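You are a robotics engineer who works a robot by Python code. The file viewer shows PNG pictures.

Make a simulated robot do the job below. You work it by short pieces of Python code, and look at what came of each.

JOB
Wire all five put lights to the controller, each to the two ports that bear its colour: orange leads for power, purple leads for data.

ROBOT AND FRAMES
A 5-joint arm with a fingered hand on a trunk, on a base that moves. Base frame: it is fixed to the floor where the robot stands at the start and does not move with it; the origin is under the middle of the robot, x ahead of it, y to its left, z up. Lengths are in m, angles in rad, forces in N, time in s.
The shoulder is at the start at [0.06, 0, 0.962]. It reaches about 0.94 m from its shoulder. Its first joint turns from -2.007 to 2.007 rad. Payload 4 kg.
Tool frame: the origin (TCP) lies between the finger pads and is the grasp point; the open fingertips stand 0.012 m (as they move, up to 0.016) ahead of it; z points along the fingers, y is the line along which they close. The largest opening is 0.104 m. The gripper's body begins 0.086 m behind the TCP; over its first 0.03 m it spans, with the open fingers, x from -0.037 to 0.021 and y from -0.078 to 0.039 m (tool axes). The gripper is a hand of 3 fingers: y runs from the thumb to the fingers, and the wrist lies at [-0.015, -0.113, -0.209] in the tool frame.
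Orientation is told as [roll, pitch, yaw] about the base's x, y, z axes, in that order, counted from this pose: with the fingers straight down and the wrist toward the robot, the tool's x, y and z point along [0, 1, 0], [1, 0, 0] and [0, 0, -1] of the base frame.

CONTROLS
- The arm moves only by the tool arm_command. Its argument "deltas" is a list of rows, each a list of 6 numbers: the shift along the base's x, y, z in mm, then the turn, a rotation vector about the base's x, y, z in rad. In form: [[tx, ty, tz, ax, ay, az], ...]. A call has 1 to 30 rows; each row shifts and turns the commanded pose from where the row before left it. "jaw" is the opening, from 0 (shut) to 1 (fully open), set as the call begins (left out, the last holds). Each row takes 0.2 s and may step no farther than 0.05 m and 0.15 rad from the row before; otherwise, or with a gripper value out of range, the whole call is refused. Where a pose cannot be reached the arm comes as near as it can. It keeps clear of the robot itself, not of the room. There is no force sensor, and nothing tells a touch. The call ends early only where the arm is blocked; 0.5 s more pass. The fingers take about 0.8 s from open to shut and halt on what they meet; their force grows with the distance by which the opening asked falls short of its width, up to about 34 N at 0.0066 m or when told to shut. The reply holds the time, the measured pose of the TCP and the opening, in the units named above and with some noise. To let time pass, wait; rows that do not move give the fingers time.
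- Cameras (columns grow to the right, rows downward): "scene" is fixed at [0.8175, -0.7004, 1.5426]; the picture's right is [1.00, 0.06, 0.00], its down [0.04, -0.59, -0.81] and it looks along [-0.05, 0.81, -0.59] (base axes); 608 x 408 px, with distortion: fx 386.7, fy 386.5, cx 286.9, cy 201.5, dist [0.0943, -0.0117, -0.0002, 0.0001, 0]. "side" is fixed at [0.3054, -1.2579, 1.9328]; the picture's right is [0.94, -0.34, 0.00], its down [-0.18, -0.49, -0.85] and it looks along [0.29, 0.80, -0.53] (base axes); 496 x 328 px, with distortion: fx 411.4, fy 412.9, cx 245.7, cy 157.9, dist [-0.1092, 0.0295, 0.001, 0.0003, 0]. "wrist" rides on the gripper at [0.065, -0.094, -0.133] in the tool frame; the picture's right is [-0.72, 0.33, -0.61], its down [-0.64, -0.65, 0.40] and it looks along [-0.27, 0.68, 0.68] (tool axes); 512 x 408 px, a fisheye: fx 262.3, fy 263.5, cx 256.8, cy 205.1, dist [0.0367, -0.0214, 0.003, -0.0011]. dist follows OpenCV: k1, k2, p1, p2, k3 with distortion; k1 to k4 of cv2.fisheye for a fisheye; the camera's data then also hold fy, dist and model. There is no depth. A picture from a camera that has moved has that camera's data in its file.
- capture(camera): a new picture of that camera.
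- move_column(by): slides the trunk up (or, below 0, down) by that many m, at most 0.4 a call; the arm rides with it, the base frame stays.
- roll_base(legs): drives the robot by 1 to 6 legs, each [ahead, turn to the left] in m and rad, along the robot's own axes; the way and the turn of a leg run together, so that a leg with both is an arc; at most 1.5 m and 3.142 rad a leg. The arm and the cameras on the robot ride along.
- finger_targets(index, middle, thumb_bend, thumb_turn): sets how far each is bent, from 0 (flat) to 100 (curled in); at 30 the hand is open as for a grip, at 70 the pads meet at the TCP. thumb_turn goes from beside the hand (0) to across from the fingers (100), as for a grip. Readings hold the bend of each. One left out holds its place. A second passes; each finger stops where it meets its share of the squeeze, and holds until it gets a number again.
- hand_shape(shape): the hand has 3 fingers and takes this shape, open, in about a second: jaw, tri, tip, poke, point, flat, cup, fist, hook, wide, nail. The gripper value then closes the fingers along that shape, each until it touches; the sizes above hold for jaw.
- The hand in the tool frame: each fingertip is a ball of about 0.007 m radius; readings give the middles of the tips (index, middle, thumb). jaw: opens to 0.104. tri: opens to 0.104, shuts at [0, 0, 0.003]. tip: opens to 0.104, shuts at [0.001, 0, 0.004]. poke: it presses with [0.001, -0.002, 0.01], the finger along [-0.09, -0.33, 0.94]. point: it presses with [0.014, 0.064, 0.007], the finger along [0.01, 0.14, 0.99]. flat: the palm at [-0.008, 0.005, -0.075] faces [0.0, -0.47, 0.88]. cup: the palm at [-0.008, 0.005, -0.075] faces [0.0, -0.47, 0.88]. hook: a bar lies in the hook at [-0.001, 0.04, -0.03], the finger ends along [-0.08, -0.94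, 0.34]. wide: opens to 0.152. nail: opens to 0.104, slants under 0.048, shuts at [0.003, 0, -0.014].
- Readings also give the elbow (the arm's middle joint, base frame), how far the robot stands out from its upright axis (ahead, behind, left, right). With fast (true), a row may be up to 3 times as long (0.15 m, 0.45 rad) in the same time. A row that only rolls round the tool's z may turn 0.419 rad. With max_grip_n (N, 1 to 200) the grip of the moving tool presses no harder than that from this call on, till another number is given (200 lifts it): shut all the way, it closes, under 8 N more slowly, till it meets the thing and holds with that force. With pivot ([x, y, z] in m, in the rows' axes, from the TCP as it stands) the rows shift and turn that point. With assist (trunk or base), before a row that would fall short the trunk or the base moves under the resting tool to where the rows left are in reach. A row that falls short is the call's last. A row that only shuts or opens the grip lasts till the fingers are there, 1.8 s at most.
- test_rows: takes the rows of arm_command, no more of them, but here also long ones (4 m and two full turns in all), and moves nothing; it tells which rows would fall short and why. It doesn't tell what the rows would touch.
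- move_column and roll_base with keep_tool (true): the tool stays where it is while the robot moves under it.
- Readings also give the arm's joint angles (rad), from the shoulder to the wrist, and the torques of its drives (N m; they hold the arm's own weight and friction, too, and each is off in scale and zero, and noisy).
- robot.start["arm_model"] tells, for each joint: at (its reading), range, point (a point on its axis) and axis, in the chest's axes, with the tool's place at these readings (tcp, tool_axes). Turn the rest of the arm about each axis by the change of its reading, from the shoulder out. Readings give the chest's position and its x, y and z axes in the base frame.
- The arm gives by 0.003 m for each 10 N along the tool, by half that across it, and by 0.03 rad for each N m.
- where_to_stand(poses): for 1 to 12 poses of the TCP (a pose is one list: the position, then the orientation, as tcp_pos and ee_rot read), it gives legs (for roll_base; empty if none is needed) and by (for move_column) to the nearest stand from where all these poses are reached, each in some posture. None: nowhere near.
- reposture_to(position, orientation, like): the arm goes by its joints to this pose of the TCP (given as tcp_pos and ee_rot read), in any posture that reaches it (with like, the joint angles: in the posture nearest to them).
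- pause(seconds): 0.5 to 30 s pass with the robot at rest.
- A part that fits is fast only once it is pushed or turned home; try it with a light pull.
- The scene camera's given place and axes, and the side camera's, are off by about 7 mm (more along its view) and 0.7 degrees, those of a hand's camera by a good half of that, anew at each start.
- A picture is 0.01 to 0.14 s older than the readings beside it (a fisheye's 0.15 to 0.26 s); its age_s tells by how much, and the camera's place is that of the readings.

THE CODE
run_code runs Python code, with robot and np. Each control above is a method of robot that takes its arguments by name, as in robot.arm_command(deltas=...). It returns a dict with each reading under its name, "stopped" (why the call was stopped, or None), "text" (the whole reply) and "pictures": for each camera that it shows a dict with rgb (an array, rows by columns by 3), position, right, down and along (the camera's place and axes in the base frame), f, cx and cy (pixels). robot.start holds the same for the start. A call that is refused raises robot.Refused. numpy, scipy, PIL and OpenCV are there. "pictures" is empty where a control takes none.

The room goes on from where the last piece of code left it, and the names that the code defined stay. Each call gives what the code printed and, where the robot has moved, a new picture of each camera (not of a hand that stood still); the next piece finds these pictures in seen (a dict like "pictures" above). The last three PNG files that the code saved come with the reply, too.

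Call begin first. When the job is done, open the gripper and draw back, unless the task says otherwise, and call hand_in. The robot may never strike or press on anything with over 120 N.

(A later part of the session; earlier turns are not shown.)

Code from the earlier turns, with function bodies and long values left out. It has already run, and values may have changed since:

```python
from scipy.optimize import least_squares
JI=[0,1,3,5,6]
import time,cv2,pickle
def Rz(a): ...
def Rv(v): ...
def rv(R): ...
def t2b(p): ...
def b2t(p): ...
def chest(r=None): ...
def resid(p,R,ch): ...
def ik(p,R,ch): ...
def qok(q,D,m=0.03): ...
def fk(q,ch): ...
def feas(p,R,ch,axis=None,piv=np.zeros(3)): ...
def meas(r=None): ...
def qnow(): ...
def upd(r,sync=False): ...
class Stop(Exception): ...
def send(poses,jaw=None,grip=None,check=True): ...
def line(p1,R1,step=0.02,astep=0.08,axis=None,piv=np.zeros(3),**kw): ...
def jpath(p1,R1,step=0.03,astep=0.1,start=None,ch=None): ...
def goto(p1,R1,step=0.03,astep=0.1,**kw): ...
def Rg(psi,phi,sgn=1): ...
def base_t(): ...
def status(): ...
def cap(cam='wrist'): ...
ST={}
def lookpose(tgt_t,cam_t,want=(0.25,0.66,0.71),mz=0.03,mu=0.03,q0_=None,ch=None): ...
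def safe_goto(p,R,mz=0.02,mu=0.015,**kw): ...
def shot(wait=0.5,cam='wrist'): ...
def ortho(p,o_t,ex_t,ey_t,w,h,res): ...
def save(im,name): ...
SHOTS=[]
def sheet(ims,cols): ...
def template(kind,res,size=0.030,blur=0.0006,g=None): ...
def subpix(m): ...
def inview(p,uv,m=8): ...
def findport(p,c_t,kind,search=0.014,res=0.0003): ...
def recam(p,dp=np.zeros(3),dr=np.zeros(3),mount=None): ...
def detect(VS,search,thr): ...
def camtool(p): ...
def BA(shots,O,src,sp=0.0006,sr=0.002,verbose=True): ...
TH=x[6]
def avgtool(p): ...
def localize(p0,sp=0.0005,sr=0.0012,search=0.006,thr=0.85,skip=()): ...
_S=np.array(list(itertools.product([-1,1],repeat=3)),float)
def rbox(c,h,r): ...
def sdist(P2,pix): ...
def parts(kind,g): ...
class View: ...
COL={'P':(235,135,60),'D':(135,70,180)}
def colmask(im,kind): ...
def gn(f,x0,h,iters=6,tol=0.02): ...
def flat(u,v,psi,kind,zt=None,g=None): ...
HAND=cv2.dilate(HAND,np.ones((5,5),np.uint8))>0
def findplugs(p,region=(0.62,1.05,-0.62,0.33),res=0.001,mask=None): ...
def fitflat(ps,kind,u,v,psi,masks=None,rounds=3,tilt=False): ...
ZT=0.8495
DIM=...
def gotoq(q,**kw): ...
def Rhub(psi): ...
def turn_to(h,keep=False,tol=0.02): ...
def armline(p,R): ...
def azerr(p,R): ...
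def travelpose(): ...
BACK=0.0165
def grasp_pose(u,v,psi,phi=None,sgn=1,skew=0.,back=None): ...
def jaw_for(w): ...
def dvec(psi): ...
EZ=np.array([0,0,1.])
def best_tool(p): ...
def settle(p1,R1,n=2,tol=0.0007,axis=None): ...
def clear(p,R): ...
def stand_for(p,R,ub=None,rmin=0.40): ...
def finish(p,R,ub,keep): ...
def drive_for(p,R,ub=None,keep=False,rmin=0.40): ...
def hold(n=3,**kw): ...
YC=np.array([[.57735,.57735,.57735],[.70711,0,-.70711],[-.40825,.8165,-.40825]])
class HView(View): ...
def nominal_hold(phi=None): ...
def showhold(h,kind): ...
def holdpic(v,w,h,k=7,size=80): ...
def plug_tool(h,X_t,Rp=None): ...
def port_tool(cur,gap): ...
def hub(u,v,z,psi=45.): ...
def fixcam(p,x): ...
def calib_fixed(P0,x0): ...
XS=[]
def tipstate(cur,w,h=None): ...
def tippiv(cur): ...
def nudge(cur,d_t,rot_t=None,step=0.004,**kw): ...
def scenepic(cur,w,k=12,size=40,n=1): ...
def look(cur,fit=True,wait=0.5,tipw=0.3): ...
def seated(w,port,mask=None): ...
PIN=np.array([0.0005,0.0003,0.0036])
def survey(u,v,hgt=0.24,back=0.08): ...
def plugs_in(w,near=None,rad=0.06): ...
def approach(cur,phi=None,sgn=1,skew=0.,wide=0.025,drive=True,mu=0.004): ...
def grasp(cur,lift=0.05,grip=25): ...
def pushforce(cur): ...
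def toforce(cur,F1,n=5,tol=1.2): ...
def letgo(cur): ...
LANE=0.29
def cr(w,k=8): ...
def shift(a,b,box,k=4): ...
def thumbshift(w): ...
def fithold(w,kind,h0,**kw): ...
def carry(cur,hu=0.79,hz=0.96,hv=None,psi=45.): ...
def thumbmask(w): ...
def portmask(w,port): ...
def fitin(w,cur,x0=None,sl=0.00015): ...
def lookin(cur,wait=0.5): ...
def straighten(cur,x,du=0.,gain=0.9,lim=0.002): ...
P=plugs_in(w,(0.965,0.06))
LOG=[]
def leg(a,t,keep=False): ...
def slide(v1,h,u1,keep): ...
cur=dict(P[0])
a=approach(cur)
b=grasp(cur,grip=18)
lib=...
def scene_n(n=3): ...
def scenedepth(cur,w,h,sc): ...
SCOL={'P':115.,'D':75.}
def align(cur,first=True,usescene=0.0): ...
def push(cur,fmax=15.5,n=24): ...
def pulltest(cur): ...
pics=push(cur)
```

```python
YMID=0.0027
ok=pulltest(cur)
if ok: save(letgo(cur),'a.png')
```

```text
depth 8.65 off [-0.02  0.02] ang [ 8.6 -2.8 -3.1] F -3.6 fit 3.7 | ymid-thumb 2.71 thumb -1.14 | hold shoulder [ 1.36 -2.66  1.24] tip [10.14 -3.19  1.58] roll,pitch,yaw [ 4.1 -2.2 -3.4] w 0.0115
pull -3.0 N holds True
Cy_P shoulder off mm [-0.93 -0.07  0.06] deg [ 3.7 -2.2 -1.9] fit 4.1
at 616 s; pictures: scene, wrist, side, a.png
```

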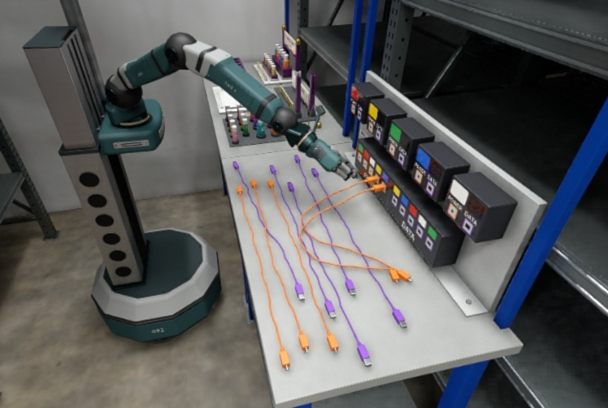

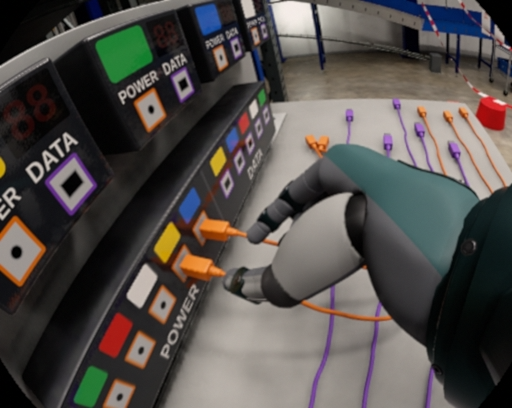

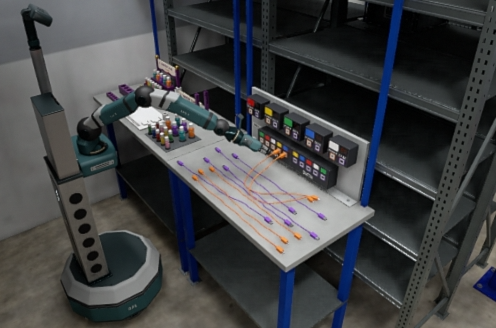

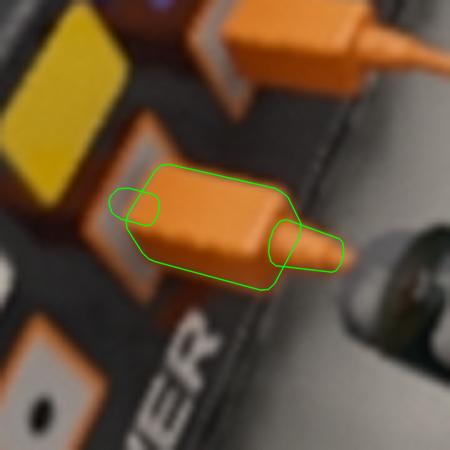

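```python
lib=r'''
def park(v1,u1=0.29):
    travelpose();b=base_t()
    if b[0]>LANE+0.015: leg((LANE-b[0])/np.cos(b[2]),0)
    slide(v1,-np.pi/2,min(LANE,u1),False);turn_to(0);leg(u1-base_t()[0],0)
def topview(w,c=(0.84,-0.3),size=(0.6,0.44),res=0.0006,z=0.004):
    q=dict(w);im=w['rgb'].astype(np.uint8).copy()
    if w['model']=='fisheye': im[HAND]//=4
    q['rgb']=im;o=ortho(q,[c[0],c[1],ZT+z],[0,-1,0],[-1,0,0],size[0],size[1],res)
    for v in np.arange(-0.7,0.5,0.1):
        x=int((c[1]+size[0]/2-v)/res)
        if 0<=x<o.shape[1]: cv2.line(o,(x,0),(x,12),(0,255,0),1);cv2.putText(o,'%.1f'%v,(x+2,24),0,0.45,(0,255,0),1)
    for u in np.arange(0.6,1.15,0.1):
        y=int((c[0]+size[1]/2-u)/res)
        if 0<=y<o.shape[0]: cv2.line(o,(0,y),(12,y),(0,255,0),1);cv2.putText(o,'%.1f'%u,(14,y+4),0,0.45,(0,255,0),1)
    return o
def overview(n=3): return topview(scene_n(n),(0.85,-0.13),(0.92,0.46),0.0008)
'''
open('lib23.py','w').write(lib);exec(lib)
pc,Rc=ST['cmd'];line(pc+t2b([-0.06,0,0.05]),Rc)
save(overview(),'b.png')
park(-0.42)
w=survey(0.88,-0.40,hgt=0.27);P=plugs_in(w);save(topview(w,(0.85,-0.36),(0.5,0.44)),'a.png')
```

```text
look q [0.1007 0.1676 2.0566 1.0138 1.1141] cam [ 0.8    -0.4024  1.1195] dist 0.282 dir [0.3511 0.6621 0.6621] clear [0.086 0.224]
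P u 0.9835 v -0.3715 psi -67.5 fit 6.2
P u 0.7680 v -0.5085 psi -89.8 fit 3.5
D u 0.9236 v -0.4821 psi -90.3 fit 3.3
D u 0.8550 v -0.3798 psi -93.8 fit 3.2
D u 0.8178 v -0.5426 psi -91.2 fit 3.3
D u 0.7907 v -0.4257 psi -89.2 fit 3.4
D u 0.7388 v -0.3651 psi -89.7 fit 3.2
at 642 s; pictures: scene, wrist, side, b.png, a.png
```

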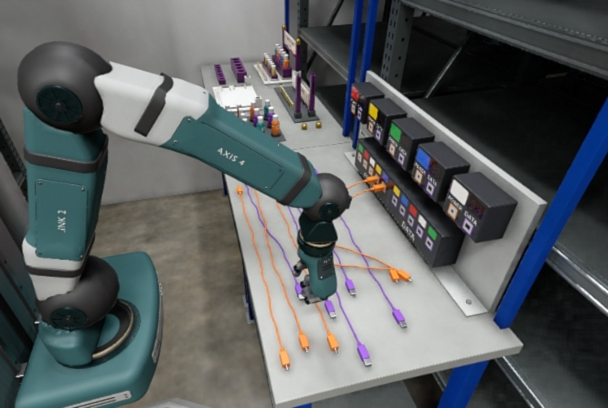

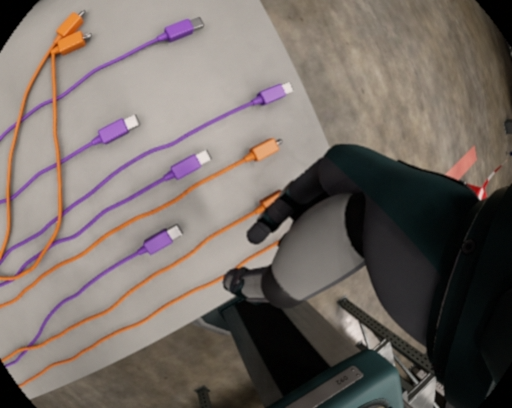

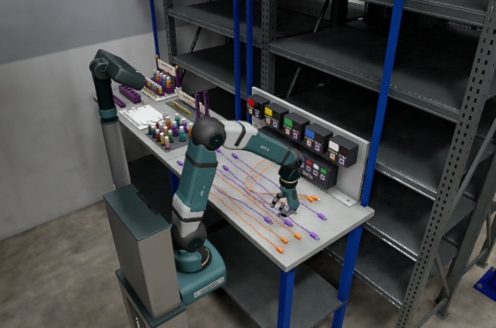

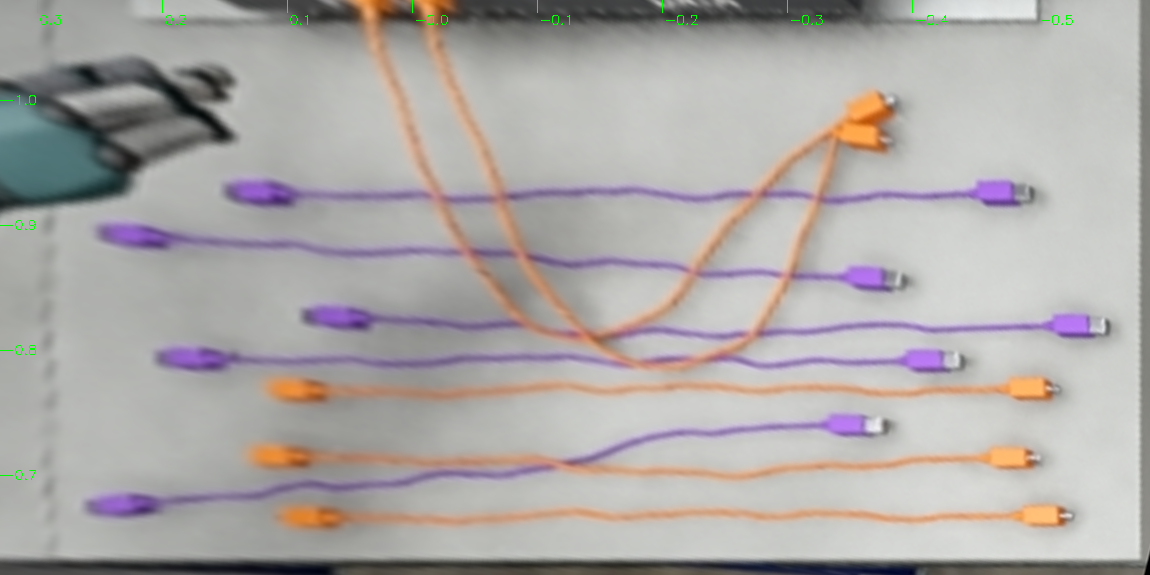

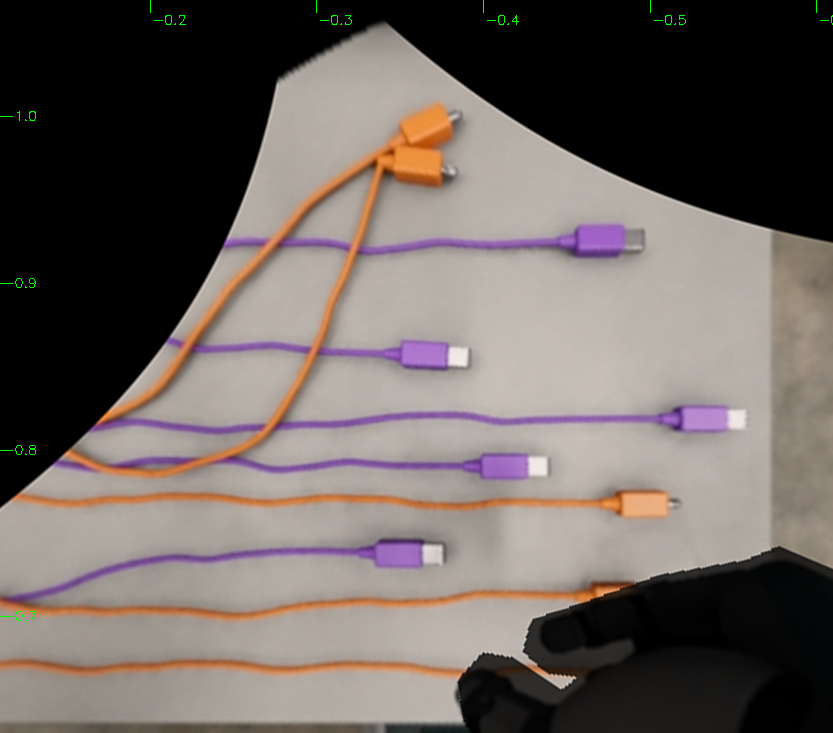

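```python
cur=dict(kind='P',u=0.966,v=-0.372,psi=np.radians(-92))
a=approach(cur,phi=0.,sgn=-1,wide=0.020)
w=localize(shot());save(a,'a.png');save(topview(w,(0.97,-0.36),(0.16,0.12),0.0002,z=0.013),'b.png');status()
```

```text
stand [ 0.2878 -0.3473 -0.0631] wanted 0.290 -0.350 az err deg 0.32
hover fit [ 0.9661 -0.3769 -1.7438] psi -99.9 e 4.8 moved mm [ 0.1 -4.9]
tcp_t [ 0.9667 -0.3959  0.9082] err mm [1.7875 0.0484 0.4   ] deg [ 0.07 -0.17 -0.13] base [ 0.2878 -0.3473 -0.0651] chest z 1.0514 w 0.0208 q [ 0.031  0.553  1.721  0.222 -0.045]
at 661 s; pictures: scene, wrist, side, a.png, b.png
```

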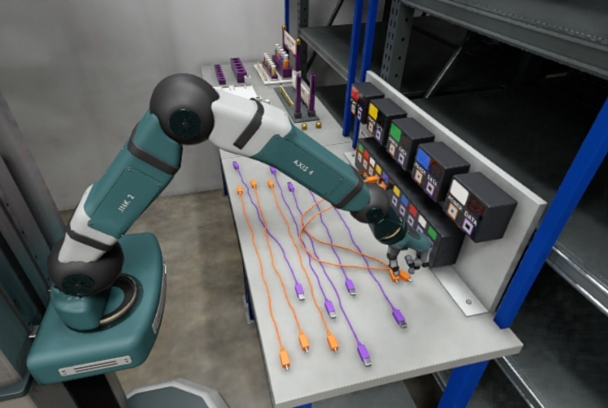

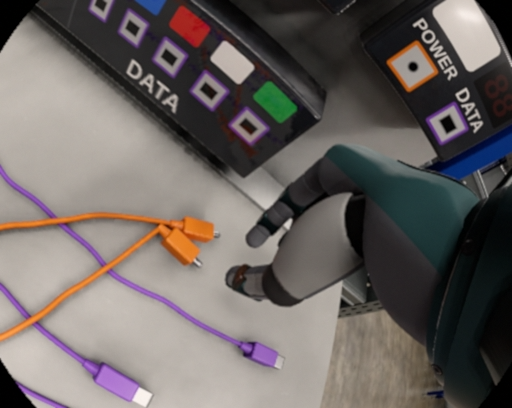

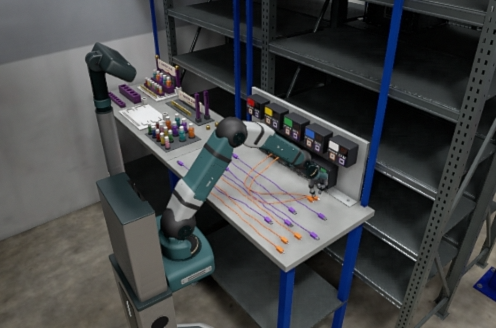

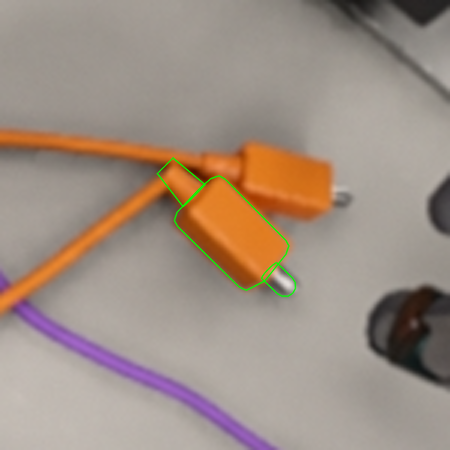

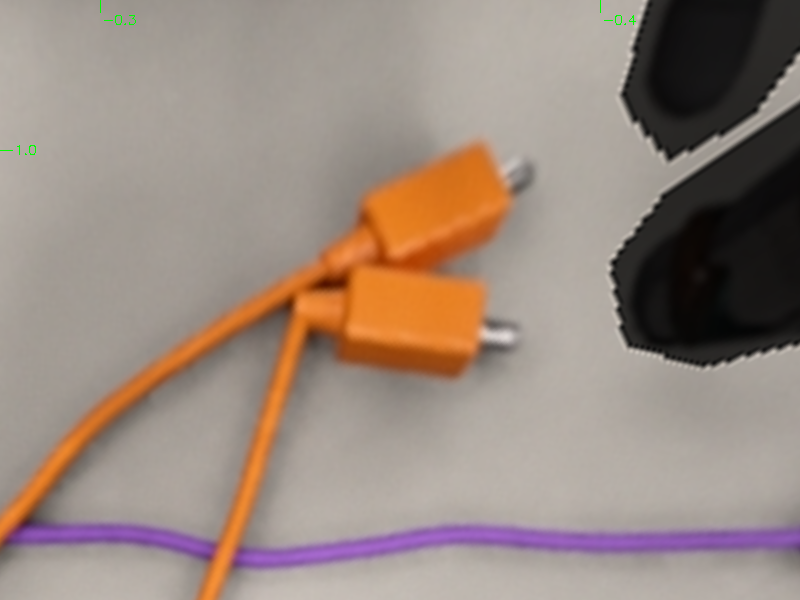

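```python
lib=r'''
def grasp(cur,lift=0.05,grip=18,entry=0.,back=None):
    p,R=grasp_pose(cur['u'],cur['v'],cur['psi'],cur['phi'],cur['sgn'],cur['skew'],back);ch=chest()
    p1,R1=feas(p,R,ch,axis=R[:,1],piv=PIN);dphi=rv(R1@R.T);n=np.linalg.norm(dphi);lim=np.radians(2.5 if cur['phi']>0.5 else 14)
    if n>lim:
        R1=Rv(dphi*lim/n)@R;p1=p+R@PIN-R1@PIN;p1,R2=feas(p1,R1,ch,axis=EZ,piv=PIN);yaw=np.degrees(np.linalg.norm(rv(R2@R1.T)));R1=R2
        print('yaw left over %.1f'%yaw)
        if yaw>(3.5 if cur['phi']>0.5 else 10): raise Stop('stand is off')
    p,R=p1,R1
    if clear(p,R)[1]<0.002: raise Stop('no room %s'%(clear(p,R),))
    dz=cur.get('dz',0.)+(0.0012 if cur['phi']<0.5 else 0.0002);p=p+dz*EZ
    lag=cur['lag']*[1,1,0]*0.7;en=entry*dvec(cur['psi'])
    line(p-lag+en+0.016*EZ,R,step=0.012);line(p-lag+en+0.003*EZ,R,step=0.005)
    if entry: line(p-lag+0.002*EZ,R,step=0.004)
    w=localize(shot());SHOTS.pop();e=w['tool2'][0]-p;pc,Rc=ST['cmd']
    line(pc-e*[0.7,0.7,1],Rc,step=0.002);e2=meas()[0]-p
    print('before closing: off mm',(b2t(e)*1000).round(1),(b2t(e2)*1000).round(1),'w',ST['r']['gripper_width'],'tq',[ST['r']['joint torques'][i] for i in JI])
    X,Rp=flat(cur['u'],cur['v'],cur['psi'],cur['kind']);h0=(R.T@(X-p),R.T@Rp)
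    hold(3,jaw=0.0,grip=grip);pc,Rc=ST['cmd'];line(pc+lift*EZ,Rc,step=0.008)
    w=localize(shot());SHOTS.pop();cur['h']=h0;cur['near']=False;cur['back']=back or BACK
    print('held width',ST['r']['gripper_width'],ST['r']['fingertips'])
    if ST['r']['gripper_width']<0.006: raise Stop('nothing held')
    if cur['sgn']>0 and abs(cur['skew'])<0.1 and cur['phi']>0.5:
        h,e,v,sd=fithold(w,cur['kind'],h0,sy=0.0001);cur['h']=h;print('hold',showhold(h,cur['kind']),'fit %.1f'%e)
        return holdpic(v,w,h,k=5,size=90)[:,:450]
    return cv2.resize(w['rgb'][205:295,205:295],None,fx=5,fy=5,interpolation=cv2.INTER_CUBIC)
def layposes(cur,u,v,psi,ch=None,gap=0.001):
    """tool pose that holds the plug just over the table, shoulder at u,v, heading psi; tilted as little as the arm allows"""
    ch=ch or chest();h=cur['h'];g=DIM[cur['kind']]
    def pose(x):
        Rp=Rz(psi+TH)@Rv([0,x[1],0])@Rv([x[0],0,0]);R=Rp@h[1].T;X=t2b([u,v,0.]);p=X-R@h[0]
        low=min(((_S*[g['L']/2,g['W']/2,g['H']/2]+[-g['L']/2,0,0])@Rp.T)[:,2].min(),(Rp@[g['T'],0,0])[2]-0.004,(Rp@[-g['L']-g['B'],0,0])[2]-0.003,
                min((p+R@[0.0005,y,0.0036])[2] for y in(-0.0135,0.0135))-0.0105,(p+R@[-0.014,0.033,-0.028])[2]-0.012)
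        return p+(ZT+gap-low)*EZ,R
    best=None
    for r0 in (-0.6,0,0.6):
        o=least_squares(lambda x:np.r_[100*resid(*pose(x),ch),x[0]*0.3,x[1]*1.0],[r0,0.]);q,D=ik(*pose(o.x),ch)
        if qok(q,D) and (best is None or o.cost<best.cost): best=o
    if best is None: raise Stop('no lay pose')
    print('lay: roll, pitch',np.degrees(best.x).round(1));return feas(*pose(best.x),ch)
def lay(cur,u,v,psi,hgt=0.05,gap=0.001,via=(),wide=0.030):
    p,R=layposes(cur,u,v,psi,gap=gap)
    for (a,b,c) in via:
        pv,Rv_=layposes(cur,a,b,c);safe_goto(pv+hgt*EZ,Rv_,step=0.015,astep=0.07,mz=0.01,mu=0.004)
    safe_goto(p+hgt*EZ,R,step=0.015,astep=0.07,mz=0.01,mu=0.004);line(p+0.004*EZ,R,step=0.008)
    pc,Rc=ST['cmd'];line(pc-(meas()[0]-p)*[0.5,0.5,1],Rc,step=0.002)
    hold(2,jaw=jaw_for(0.019));hold(2,jaw=jaw_for(wide));pc,Rc=ST['cmd'];line(pc+0.03*EZ,Rc,step=0.008)
    line(pc+0.075*EZ-0.03*R[:,0]*[1,1,0],Rc,step=0.02)
    w=localize(shot());SHOTS.pop();return w
'''
open('lib24.py','w').write(lib);exec(lib)
cur['psi']=np.radians(-98)
a=grasp(cur,lift=0.04,entry=0.024,back=0.012);save(a,'a.png')
p,R=layposes(cur,0.738,-0.02,np.radians(85));print(ik(p,R,chest()),b2t(p))
```

```text
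before closing: off mm [-0.9 -0.1  3.5] [ 0.5  1.7 -0.6] w 0.0208 tq [-0.48, -18.0, -7.32, -0.77, 0.06]
held width 0.0114 [[0.0045, 0.0104, 0.0039], [-0.009, -0.0024, -0.0584], [0.0041, -0.0125, 0.0028]]
lay: roll, pitch [-32.3   2.5]
(array([-0.8372,  0.6101,  1.668 ,  0.9904, -2.2428]), np.float64(0.5217541549232437)) [ 0.7331 -0.0306  0.8712]
at 670 s; pictures: scene, wrist, side, a.png
```

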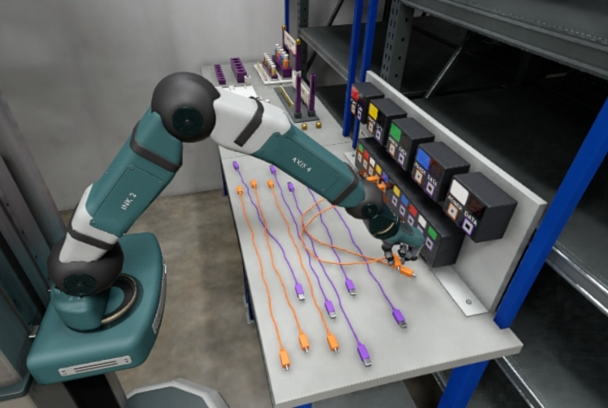

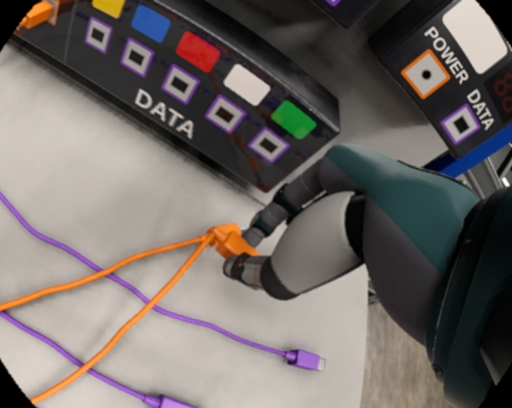

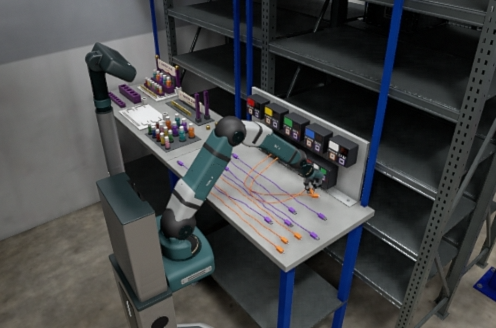

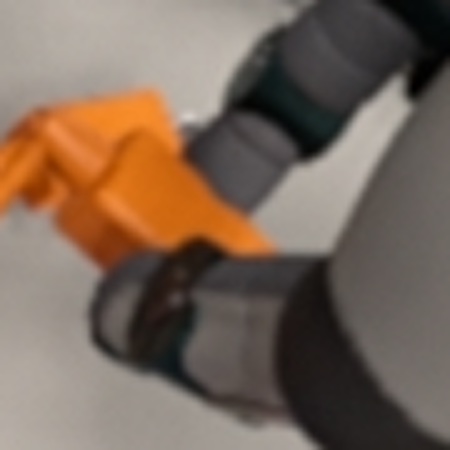

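```python
w=lay(cur,0.739,-0.015,np.radians(85),hgt=0.06,via=[(0.84,-0.33,np.radians(-50)),(0.74,-0.2,np.radians(20))])
P=plugs_in(w,(0.74,-0.02));save(overview(),'a.png')
```

```text
lay: roll, pitch [-32.4   2.5]
lay: roll, pitch [-35.   -4.5]
lay: roll, pitch [-37.4  -0.4]
P u 0.7462 v -0.0242 psi 59.6 fit 4.1
at 689 s; pictures: scene, wrist, side, a.png
```

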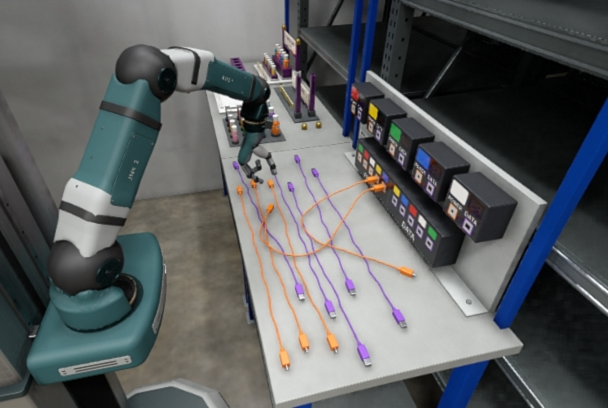

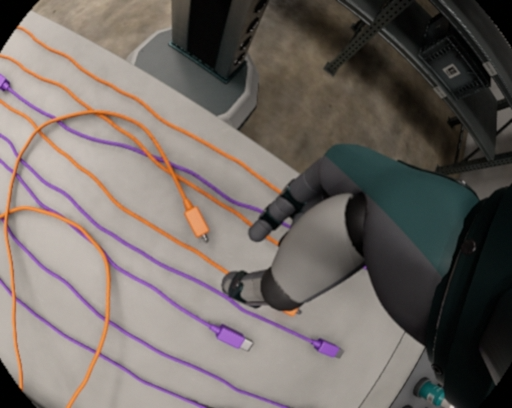

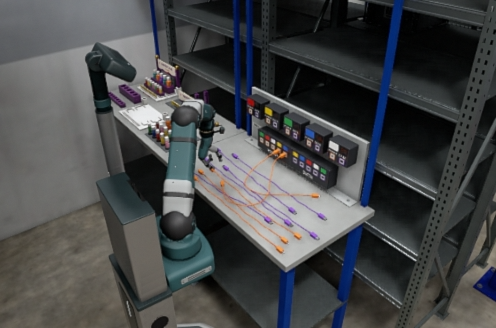

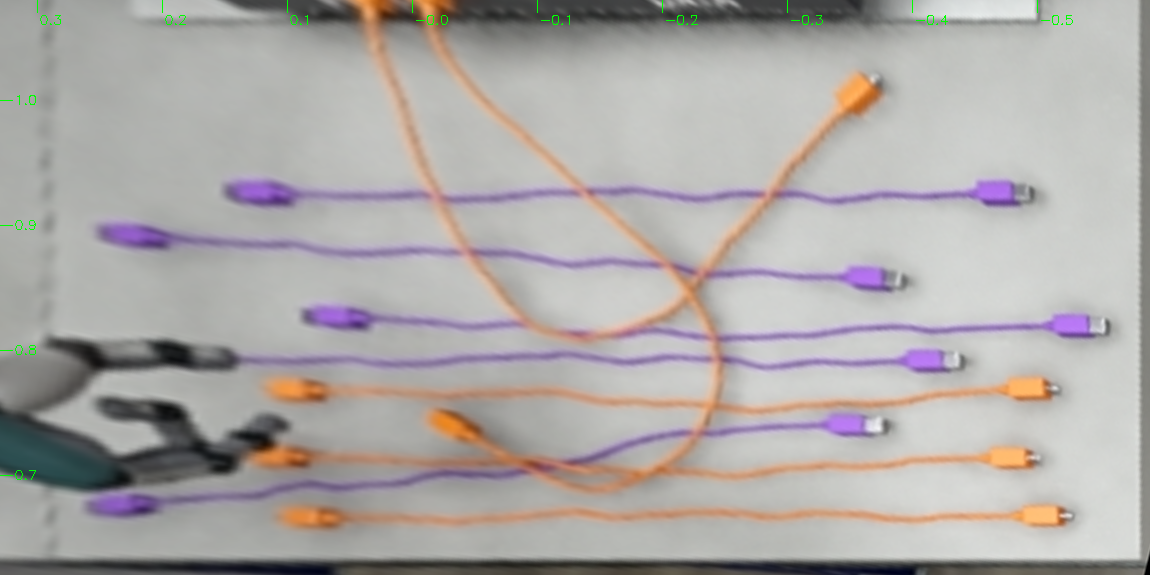

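```python
cur=dict(kind='P',u=1.012,v=-0.369,psi=np.radians(-47))
a=approach(cur,phi=np.radians(30),sgn=-1,wide=0.025);b=grasp(cur,lift=0.04,back=0.014)
save(np.hstack([a,b]),'a.png')
p,R=layposes(cur,0.686,-0.31,np.radians(-90));print(ik(p,R,chest()),b2t(p))
```

```text
stand [ 0.2866 -0.4505  0.0469] wanted 0.290 -0.450 az err deg -0.36
Traceback (most recent call last):
  File "code58", line 3, in <module>
    a=approach(cur,phi=np.radians(30),sgn=-1,wide=0.025);b=grasp(cur,lift=0.04,back=0.014)
Stop: path not clear [ 0.1262 -0.0027]
at 705 s; pictures: scene, wrist, side
```

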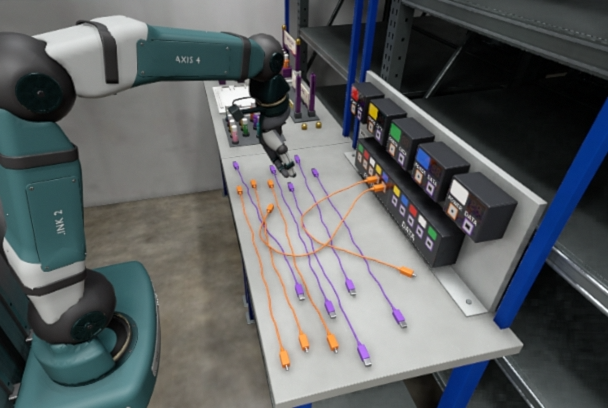

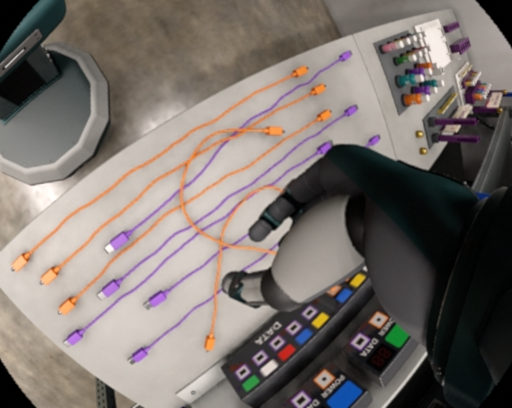

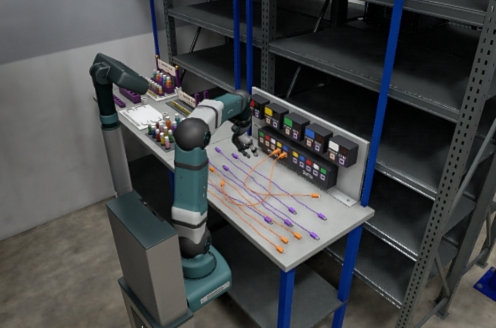

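```python
t=open('lib17.py').read();t=t[t.index('def approach'):t.index('def grasp(')]
t=t.replace("-R[:,0]*(0.04 if sgn<0 else 0.02)+0.045*EZ","-R[:,0]*(0.03 if sgn<0 else 0.02)-R[:,1]*0.03+0.045*EZ")
open('lib25.py','w').write(t);exec(t)
a=approach(cur,phi=np.radians(30),sgn=-1,wide=0.025,drive=False);b=grasp(cur,lift=0.04,back=0.014)
save(np.hstack([a,b]),'a.png')
p,R=layposes(cur,0.686,-0.31,np.radians(-90));print(ik(p,R,chest()),b2t(p))
```

```text
hover fit [ 1.0122 -0.3687 -0.8325] psi -47.7 e 3.9 moved mm [0.2 0.3]
before closing: off mm [ 1.6 -0.7  2.2] [ 0.1  1.1 -0.5] w 0.0233 tq [-0.24, -18.87, -7.44, -0.67, 0.07]
held width 0.008 [[0.0011, 0.0117, 0.0042], [-0.0077, -0.0021, -0.0589], [0.0043, -0.0124, 0.0027]]
lay: roll, pitch [-58.   17.8]
(array([-0.3344,  0.547 ,  1.8379,  1.0508, -0.0544]), np.float64(0.48056733595042)) [ 0.6916 -0.2966  0.874 ]
at 717 s; pictures: scene, wrist, side, a.png
```

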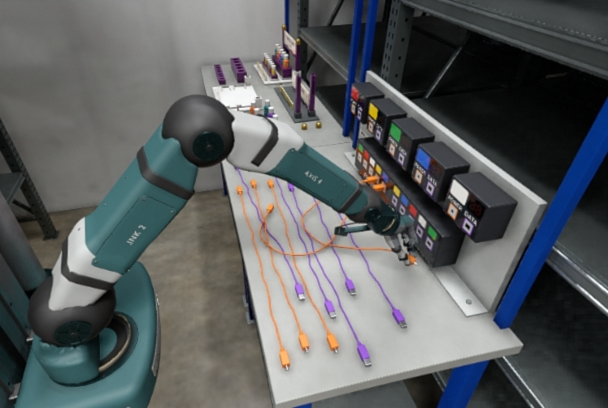

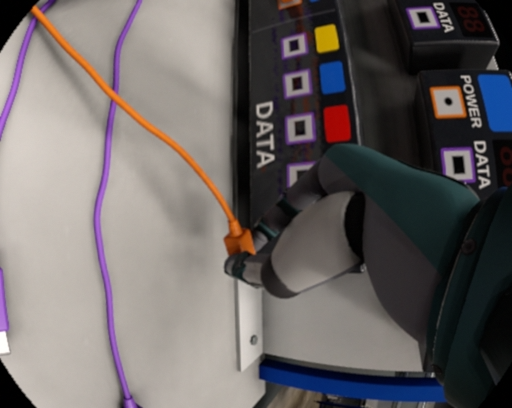

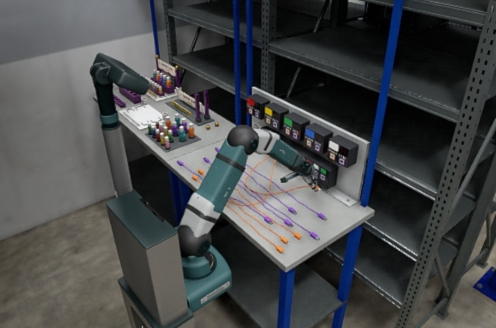

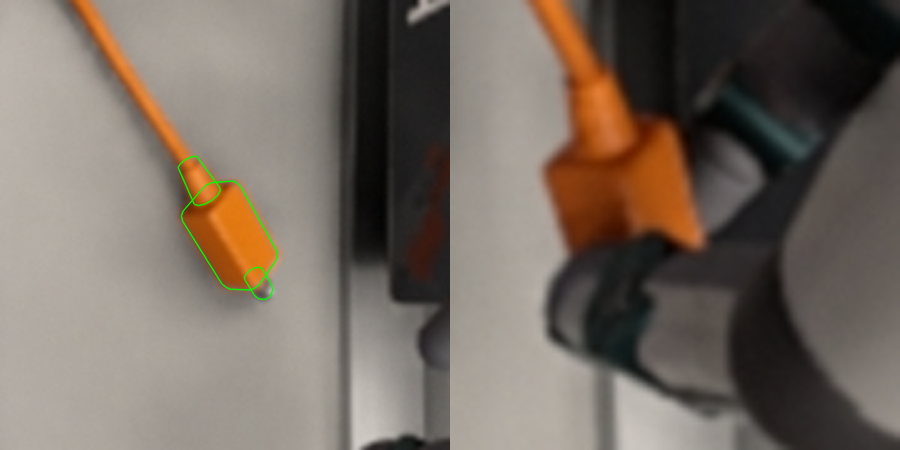

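```python
for a_ in (-50,-60,-70): layposes(cur,0.692,-0.31,np.radians(a_))
pc,Rc=ST['cmd'];line(pc+t2b([-0.05,0,0.02]),Rc)
w=lay(cur,0.692,-0.315,np.radians(-60),hgt=0.06,gap=0.004)
P=plugs_in(w,(0.69,-0.3));travelpose();w=survey(0.84,-0.38,hgt=0.29);P=plugs_in(w);save(topview(w,(0.85,-0.33),(0.55,0.44)),'a.png')
```

```text
Traceback (most recent call last):
  File "code60", line 2, in <module>
    for a_ in (-50,-60,-70): layposes(cur,0.692,-0.31,np.radians(a_))
                             ~~~~~~~~^^^^^^^^^^^^^^^^^^^^^^^^^^^^^^^^
Stop: no lay pose
at 717 s; pictures: none, as the robot has not moved
```

```python
pc,Rc=ST['cmd'];line(pc+t2b([-0.05,0,0.02]),Rc);safe_goto(t2b([0.84,-0.34,0.93]),Rc,step=0.015)
leg(-0.13,0)
for a_ in (-50,-60,-70):
    try: layposes(cur,0.692,-0.315,np.radians(a_))
    except Stop as e: print(a_,e)
w=lay(cur,0.692,-0.315,np.radians(-58),hgt=0.05,gap=0.004)
P=plugs_in(w,(0.69,-0.3));travelpose();w=survey(0.82,-0.36,hgt=0.29);P=plugs_in(w);save(topview(w,(0.85,-0.33),(0.55,0.44)),'a.png')
```

```text
lay: roll, pitch [17.5  8.5]
lay: roll, pitch [-2.6 19.7]
lay: roll, pitch [-20.3  23.7]
lay: roll, pitch [ 1.4 18.3]
P u 0.6949 v -0.3201 psi -46.6 fit 4.8
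look q [0.0084 0.347  1.7394 1.1703 1.142 ] cam [ 0.7408 -0.3716  1.1395] dist 0.301 dir [0.3511 0.6621 0.6621] clear [0.107 0.285]
P u 0.7685 v -0.5075 psi -88.5 fit 3.4
P u 0.7223 v -0.2089 psi -23.6 fit 6.6
P u 0.7128 v -0.4934 psi -90.4 fit 3.5
P u 0.6942 v -0.3194 psi -46.5 fit 4.5
D u 0.8544 v -0.3804 psi -94.0 fit 3.5
D u 0.8176 v -0.5402 psi -91.0 fit 3.3
D u 0.7900 v -0.4261 psi -90.6 fit 3.2
D u 0.7390 v -0.3649 psi -90.3 fit 4.1
at 742 s; pictures: scene, wrist, side, a.png
```

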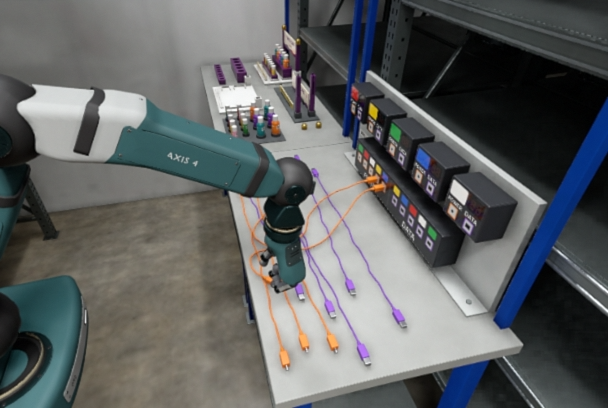

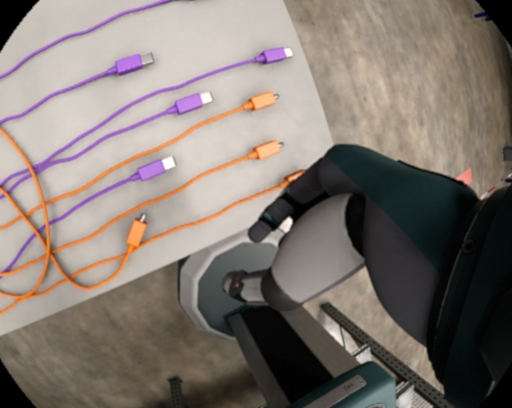

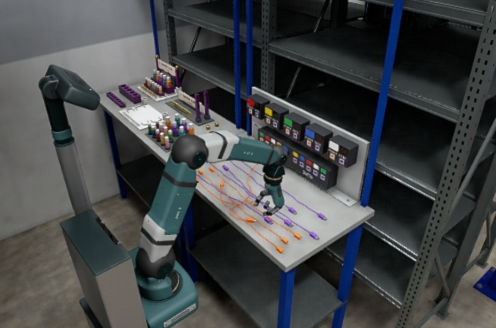

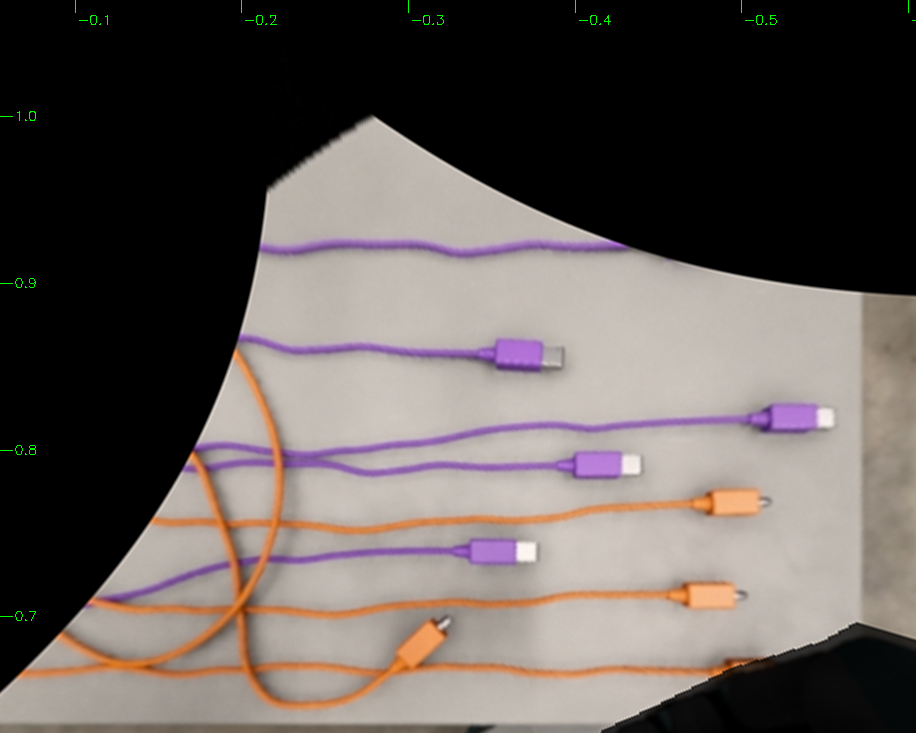

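```python
cur=dict(kind='D',u=0.9236,v=-0.4821,psi=np.radians(-90.3))
a=approach(cur,phi=0.,sgn=-1);b=grasp(cur,lift=0.03,back=0.014)
w=lay(cur,0.985,-0.42,np.radians(20),hgt=0.03)
P=plugs_in(w,(0.98,-0.42));save(np.hstack([a,b]),'a.png')
```

```text
stand [ 0.2932 -0.4719 -0.1111] wanted 0.290 -0.478 az err deg 0.07
hover fit [ 0.9237 -0.4835 -1.5892] psi -91.1 e 3.5 moved mm [ 0.1 -1.4]
before closing: off mm [ 0.2 -0.2  1.8] [-0.4 -0.6  1.9] w 0.0236 tq [-0.44, -16.33, -6.77, -0.74, 0.06]
held width 0.0086 [[0.0015, 0.0101, 0.0041], [-0.0098, -0.0025, -0.0591], [0.0028, -0.0138, 0.0039]]
lay: roll, pitch [-36.8   0.7]
D u 0.9961 v -0.4639 psi -25.8 fit 3.8
at 770 s; pictures: scene, wrist, side, a.png
```

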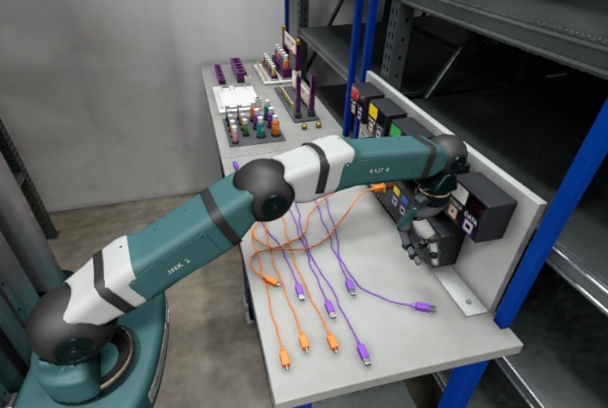

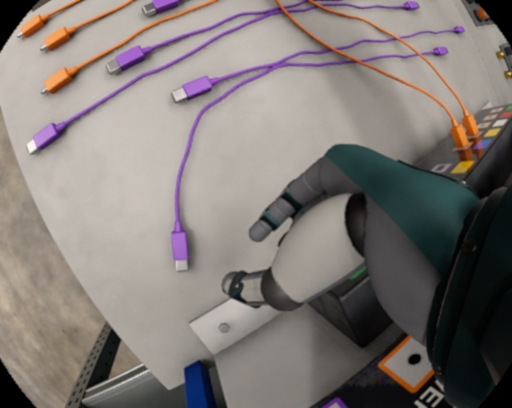

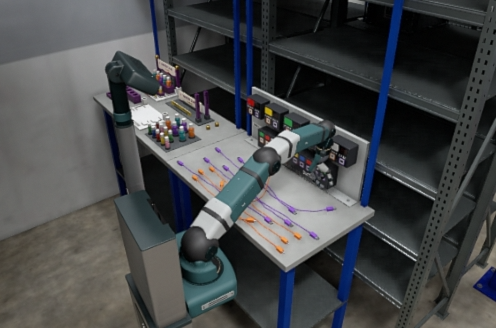

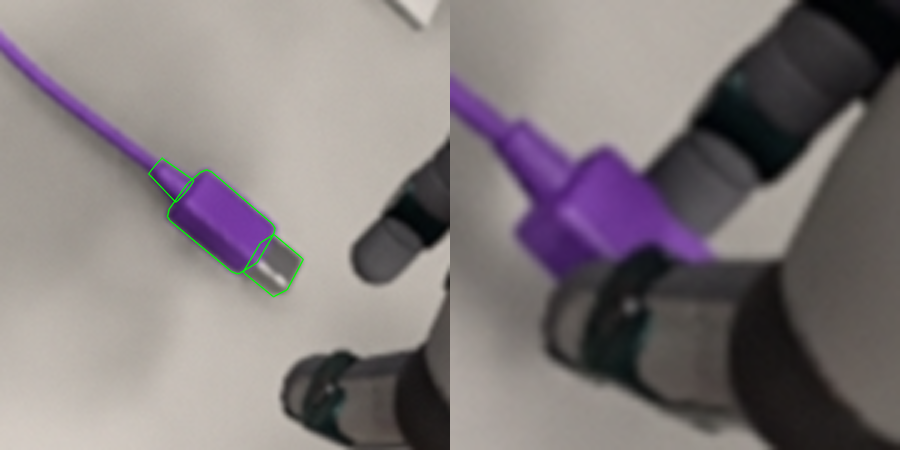

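```python
cur=dict(P[0])
print(stand_for(*grasp_pose(cur['u'],cur['v'],cur['psi'],np.radians(22),-1,np.radians(-25))))
a=approach(cur,phi=np.radians(22),sgn=-1,skew=np.radians(-25),wide=0.030);b=grasp(cur,lift=0.03,back=0.014,grip=14)
save(np.hstack([a,b]),'a.png')
for tg in ((0.965,-0.29,50),(0.96,-0.30,40),(0.95,-0.31,45)):
    try: p,R=layposes(cur,tg[0],tg[1],np.radians(tg[2]));print(ik(p,R,chest()),clear(p+0.03*EZ,R))
    except Stop as e: print(e)
```

```text
(np.float64(0.29), np.float64(-0.5921385041837688))
stand [ 0.2897 -0.5928  0.0089] wanted 0.290 -0.592 az err deg -0.15
hover fit [ 0.9978 -0.4648 -0.4599] psi -26.3 e 3.8 moved mm [ 1.7 -0.9]
before closing: off mm [ 0.7 -0.4  3.8] [-1.7  0.3 -1.6] w 0.0289 tq [-0.6, -19.25, -7.13, -0.74, 0.06]
held width 0.0137 [[-0.0001, 0.0112, 0.0034], [-0.0079, -0.0029, -0.0578], [0.0011, -0.013, 0.0012]]
lay: roll, pitch [-42.4   1.5]
(array([-0.4987,  0.7341,  1.5511,  0.2902, -1.8413]), np.float64(0.5479496190872041)) (np.float64(0.02906546191909032), np.float64(0.08582523356648843))
lay: roll, pitch [-36.5   0.7]
(array([-0.4897,  0.7276,  1.5466,  0.3165, -1.644 ]), np.float64(0.5489128763936796)) (np.float64(0.029623487347263278), np.float64(0.0939124011742727))
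lay: roll, pitch [-39.8   1.1]
(array([-0.4838,  0.6872,  1.6302,  0.2664, -1.7546]), np.float64(0.5304238890753157)) (np.float64(0.029310630280460437), np.float64(0.10239366779449889))
at 799 s; pictures: scene, wrist, side, a.png
```

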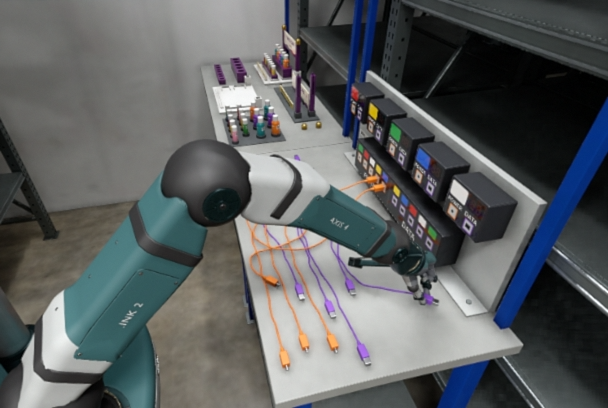

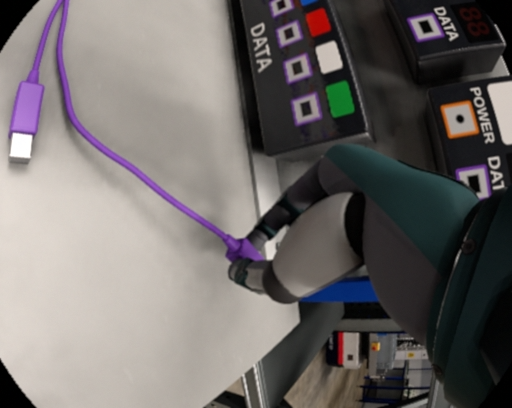

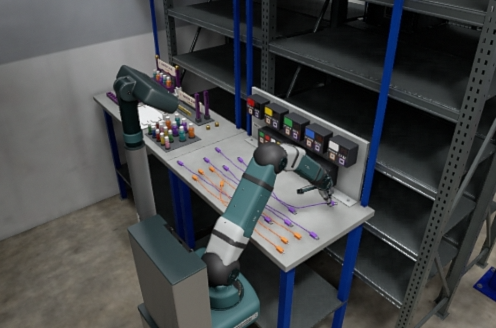

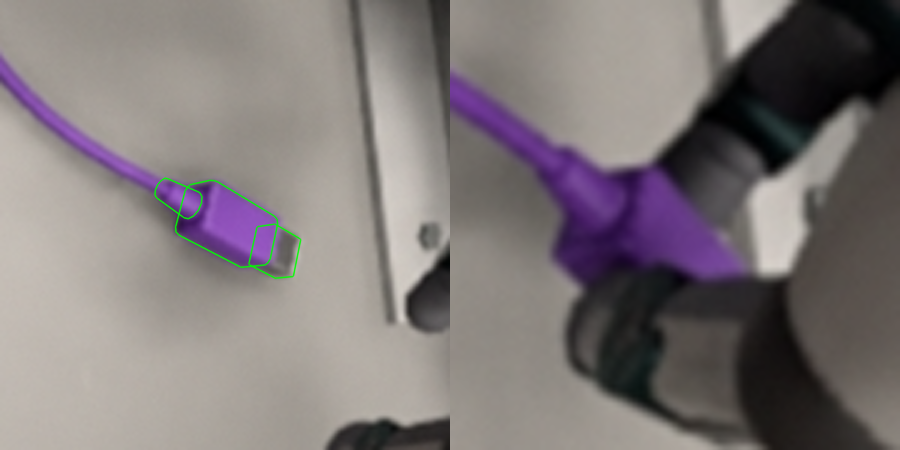

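```python
w=lay(cur,0.962,-0.285,np.radians(43),hgt=0.035,via=[(0.96,-0.38,np.radians(10))])
P=plugs_in(w,(0.97,-0.3))
travelpose();save(overview(),'a.png')
```

```text
lay: roll, pitch [-37.7   0.8]
lay: roll, pitch [-22.   -0.4]
D u 0.9864 v -0.3027 psi 39.0 fit 4.0
at 815 s; pictures: scene, wrist, side, a.png
```

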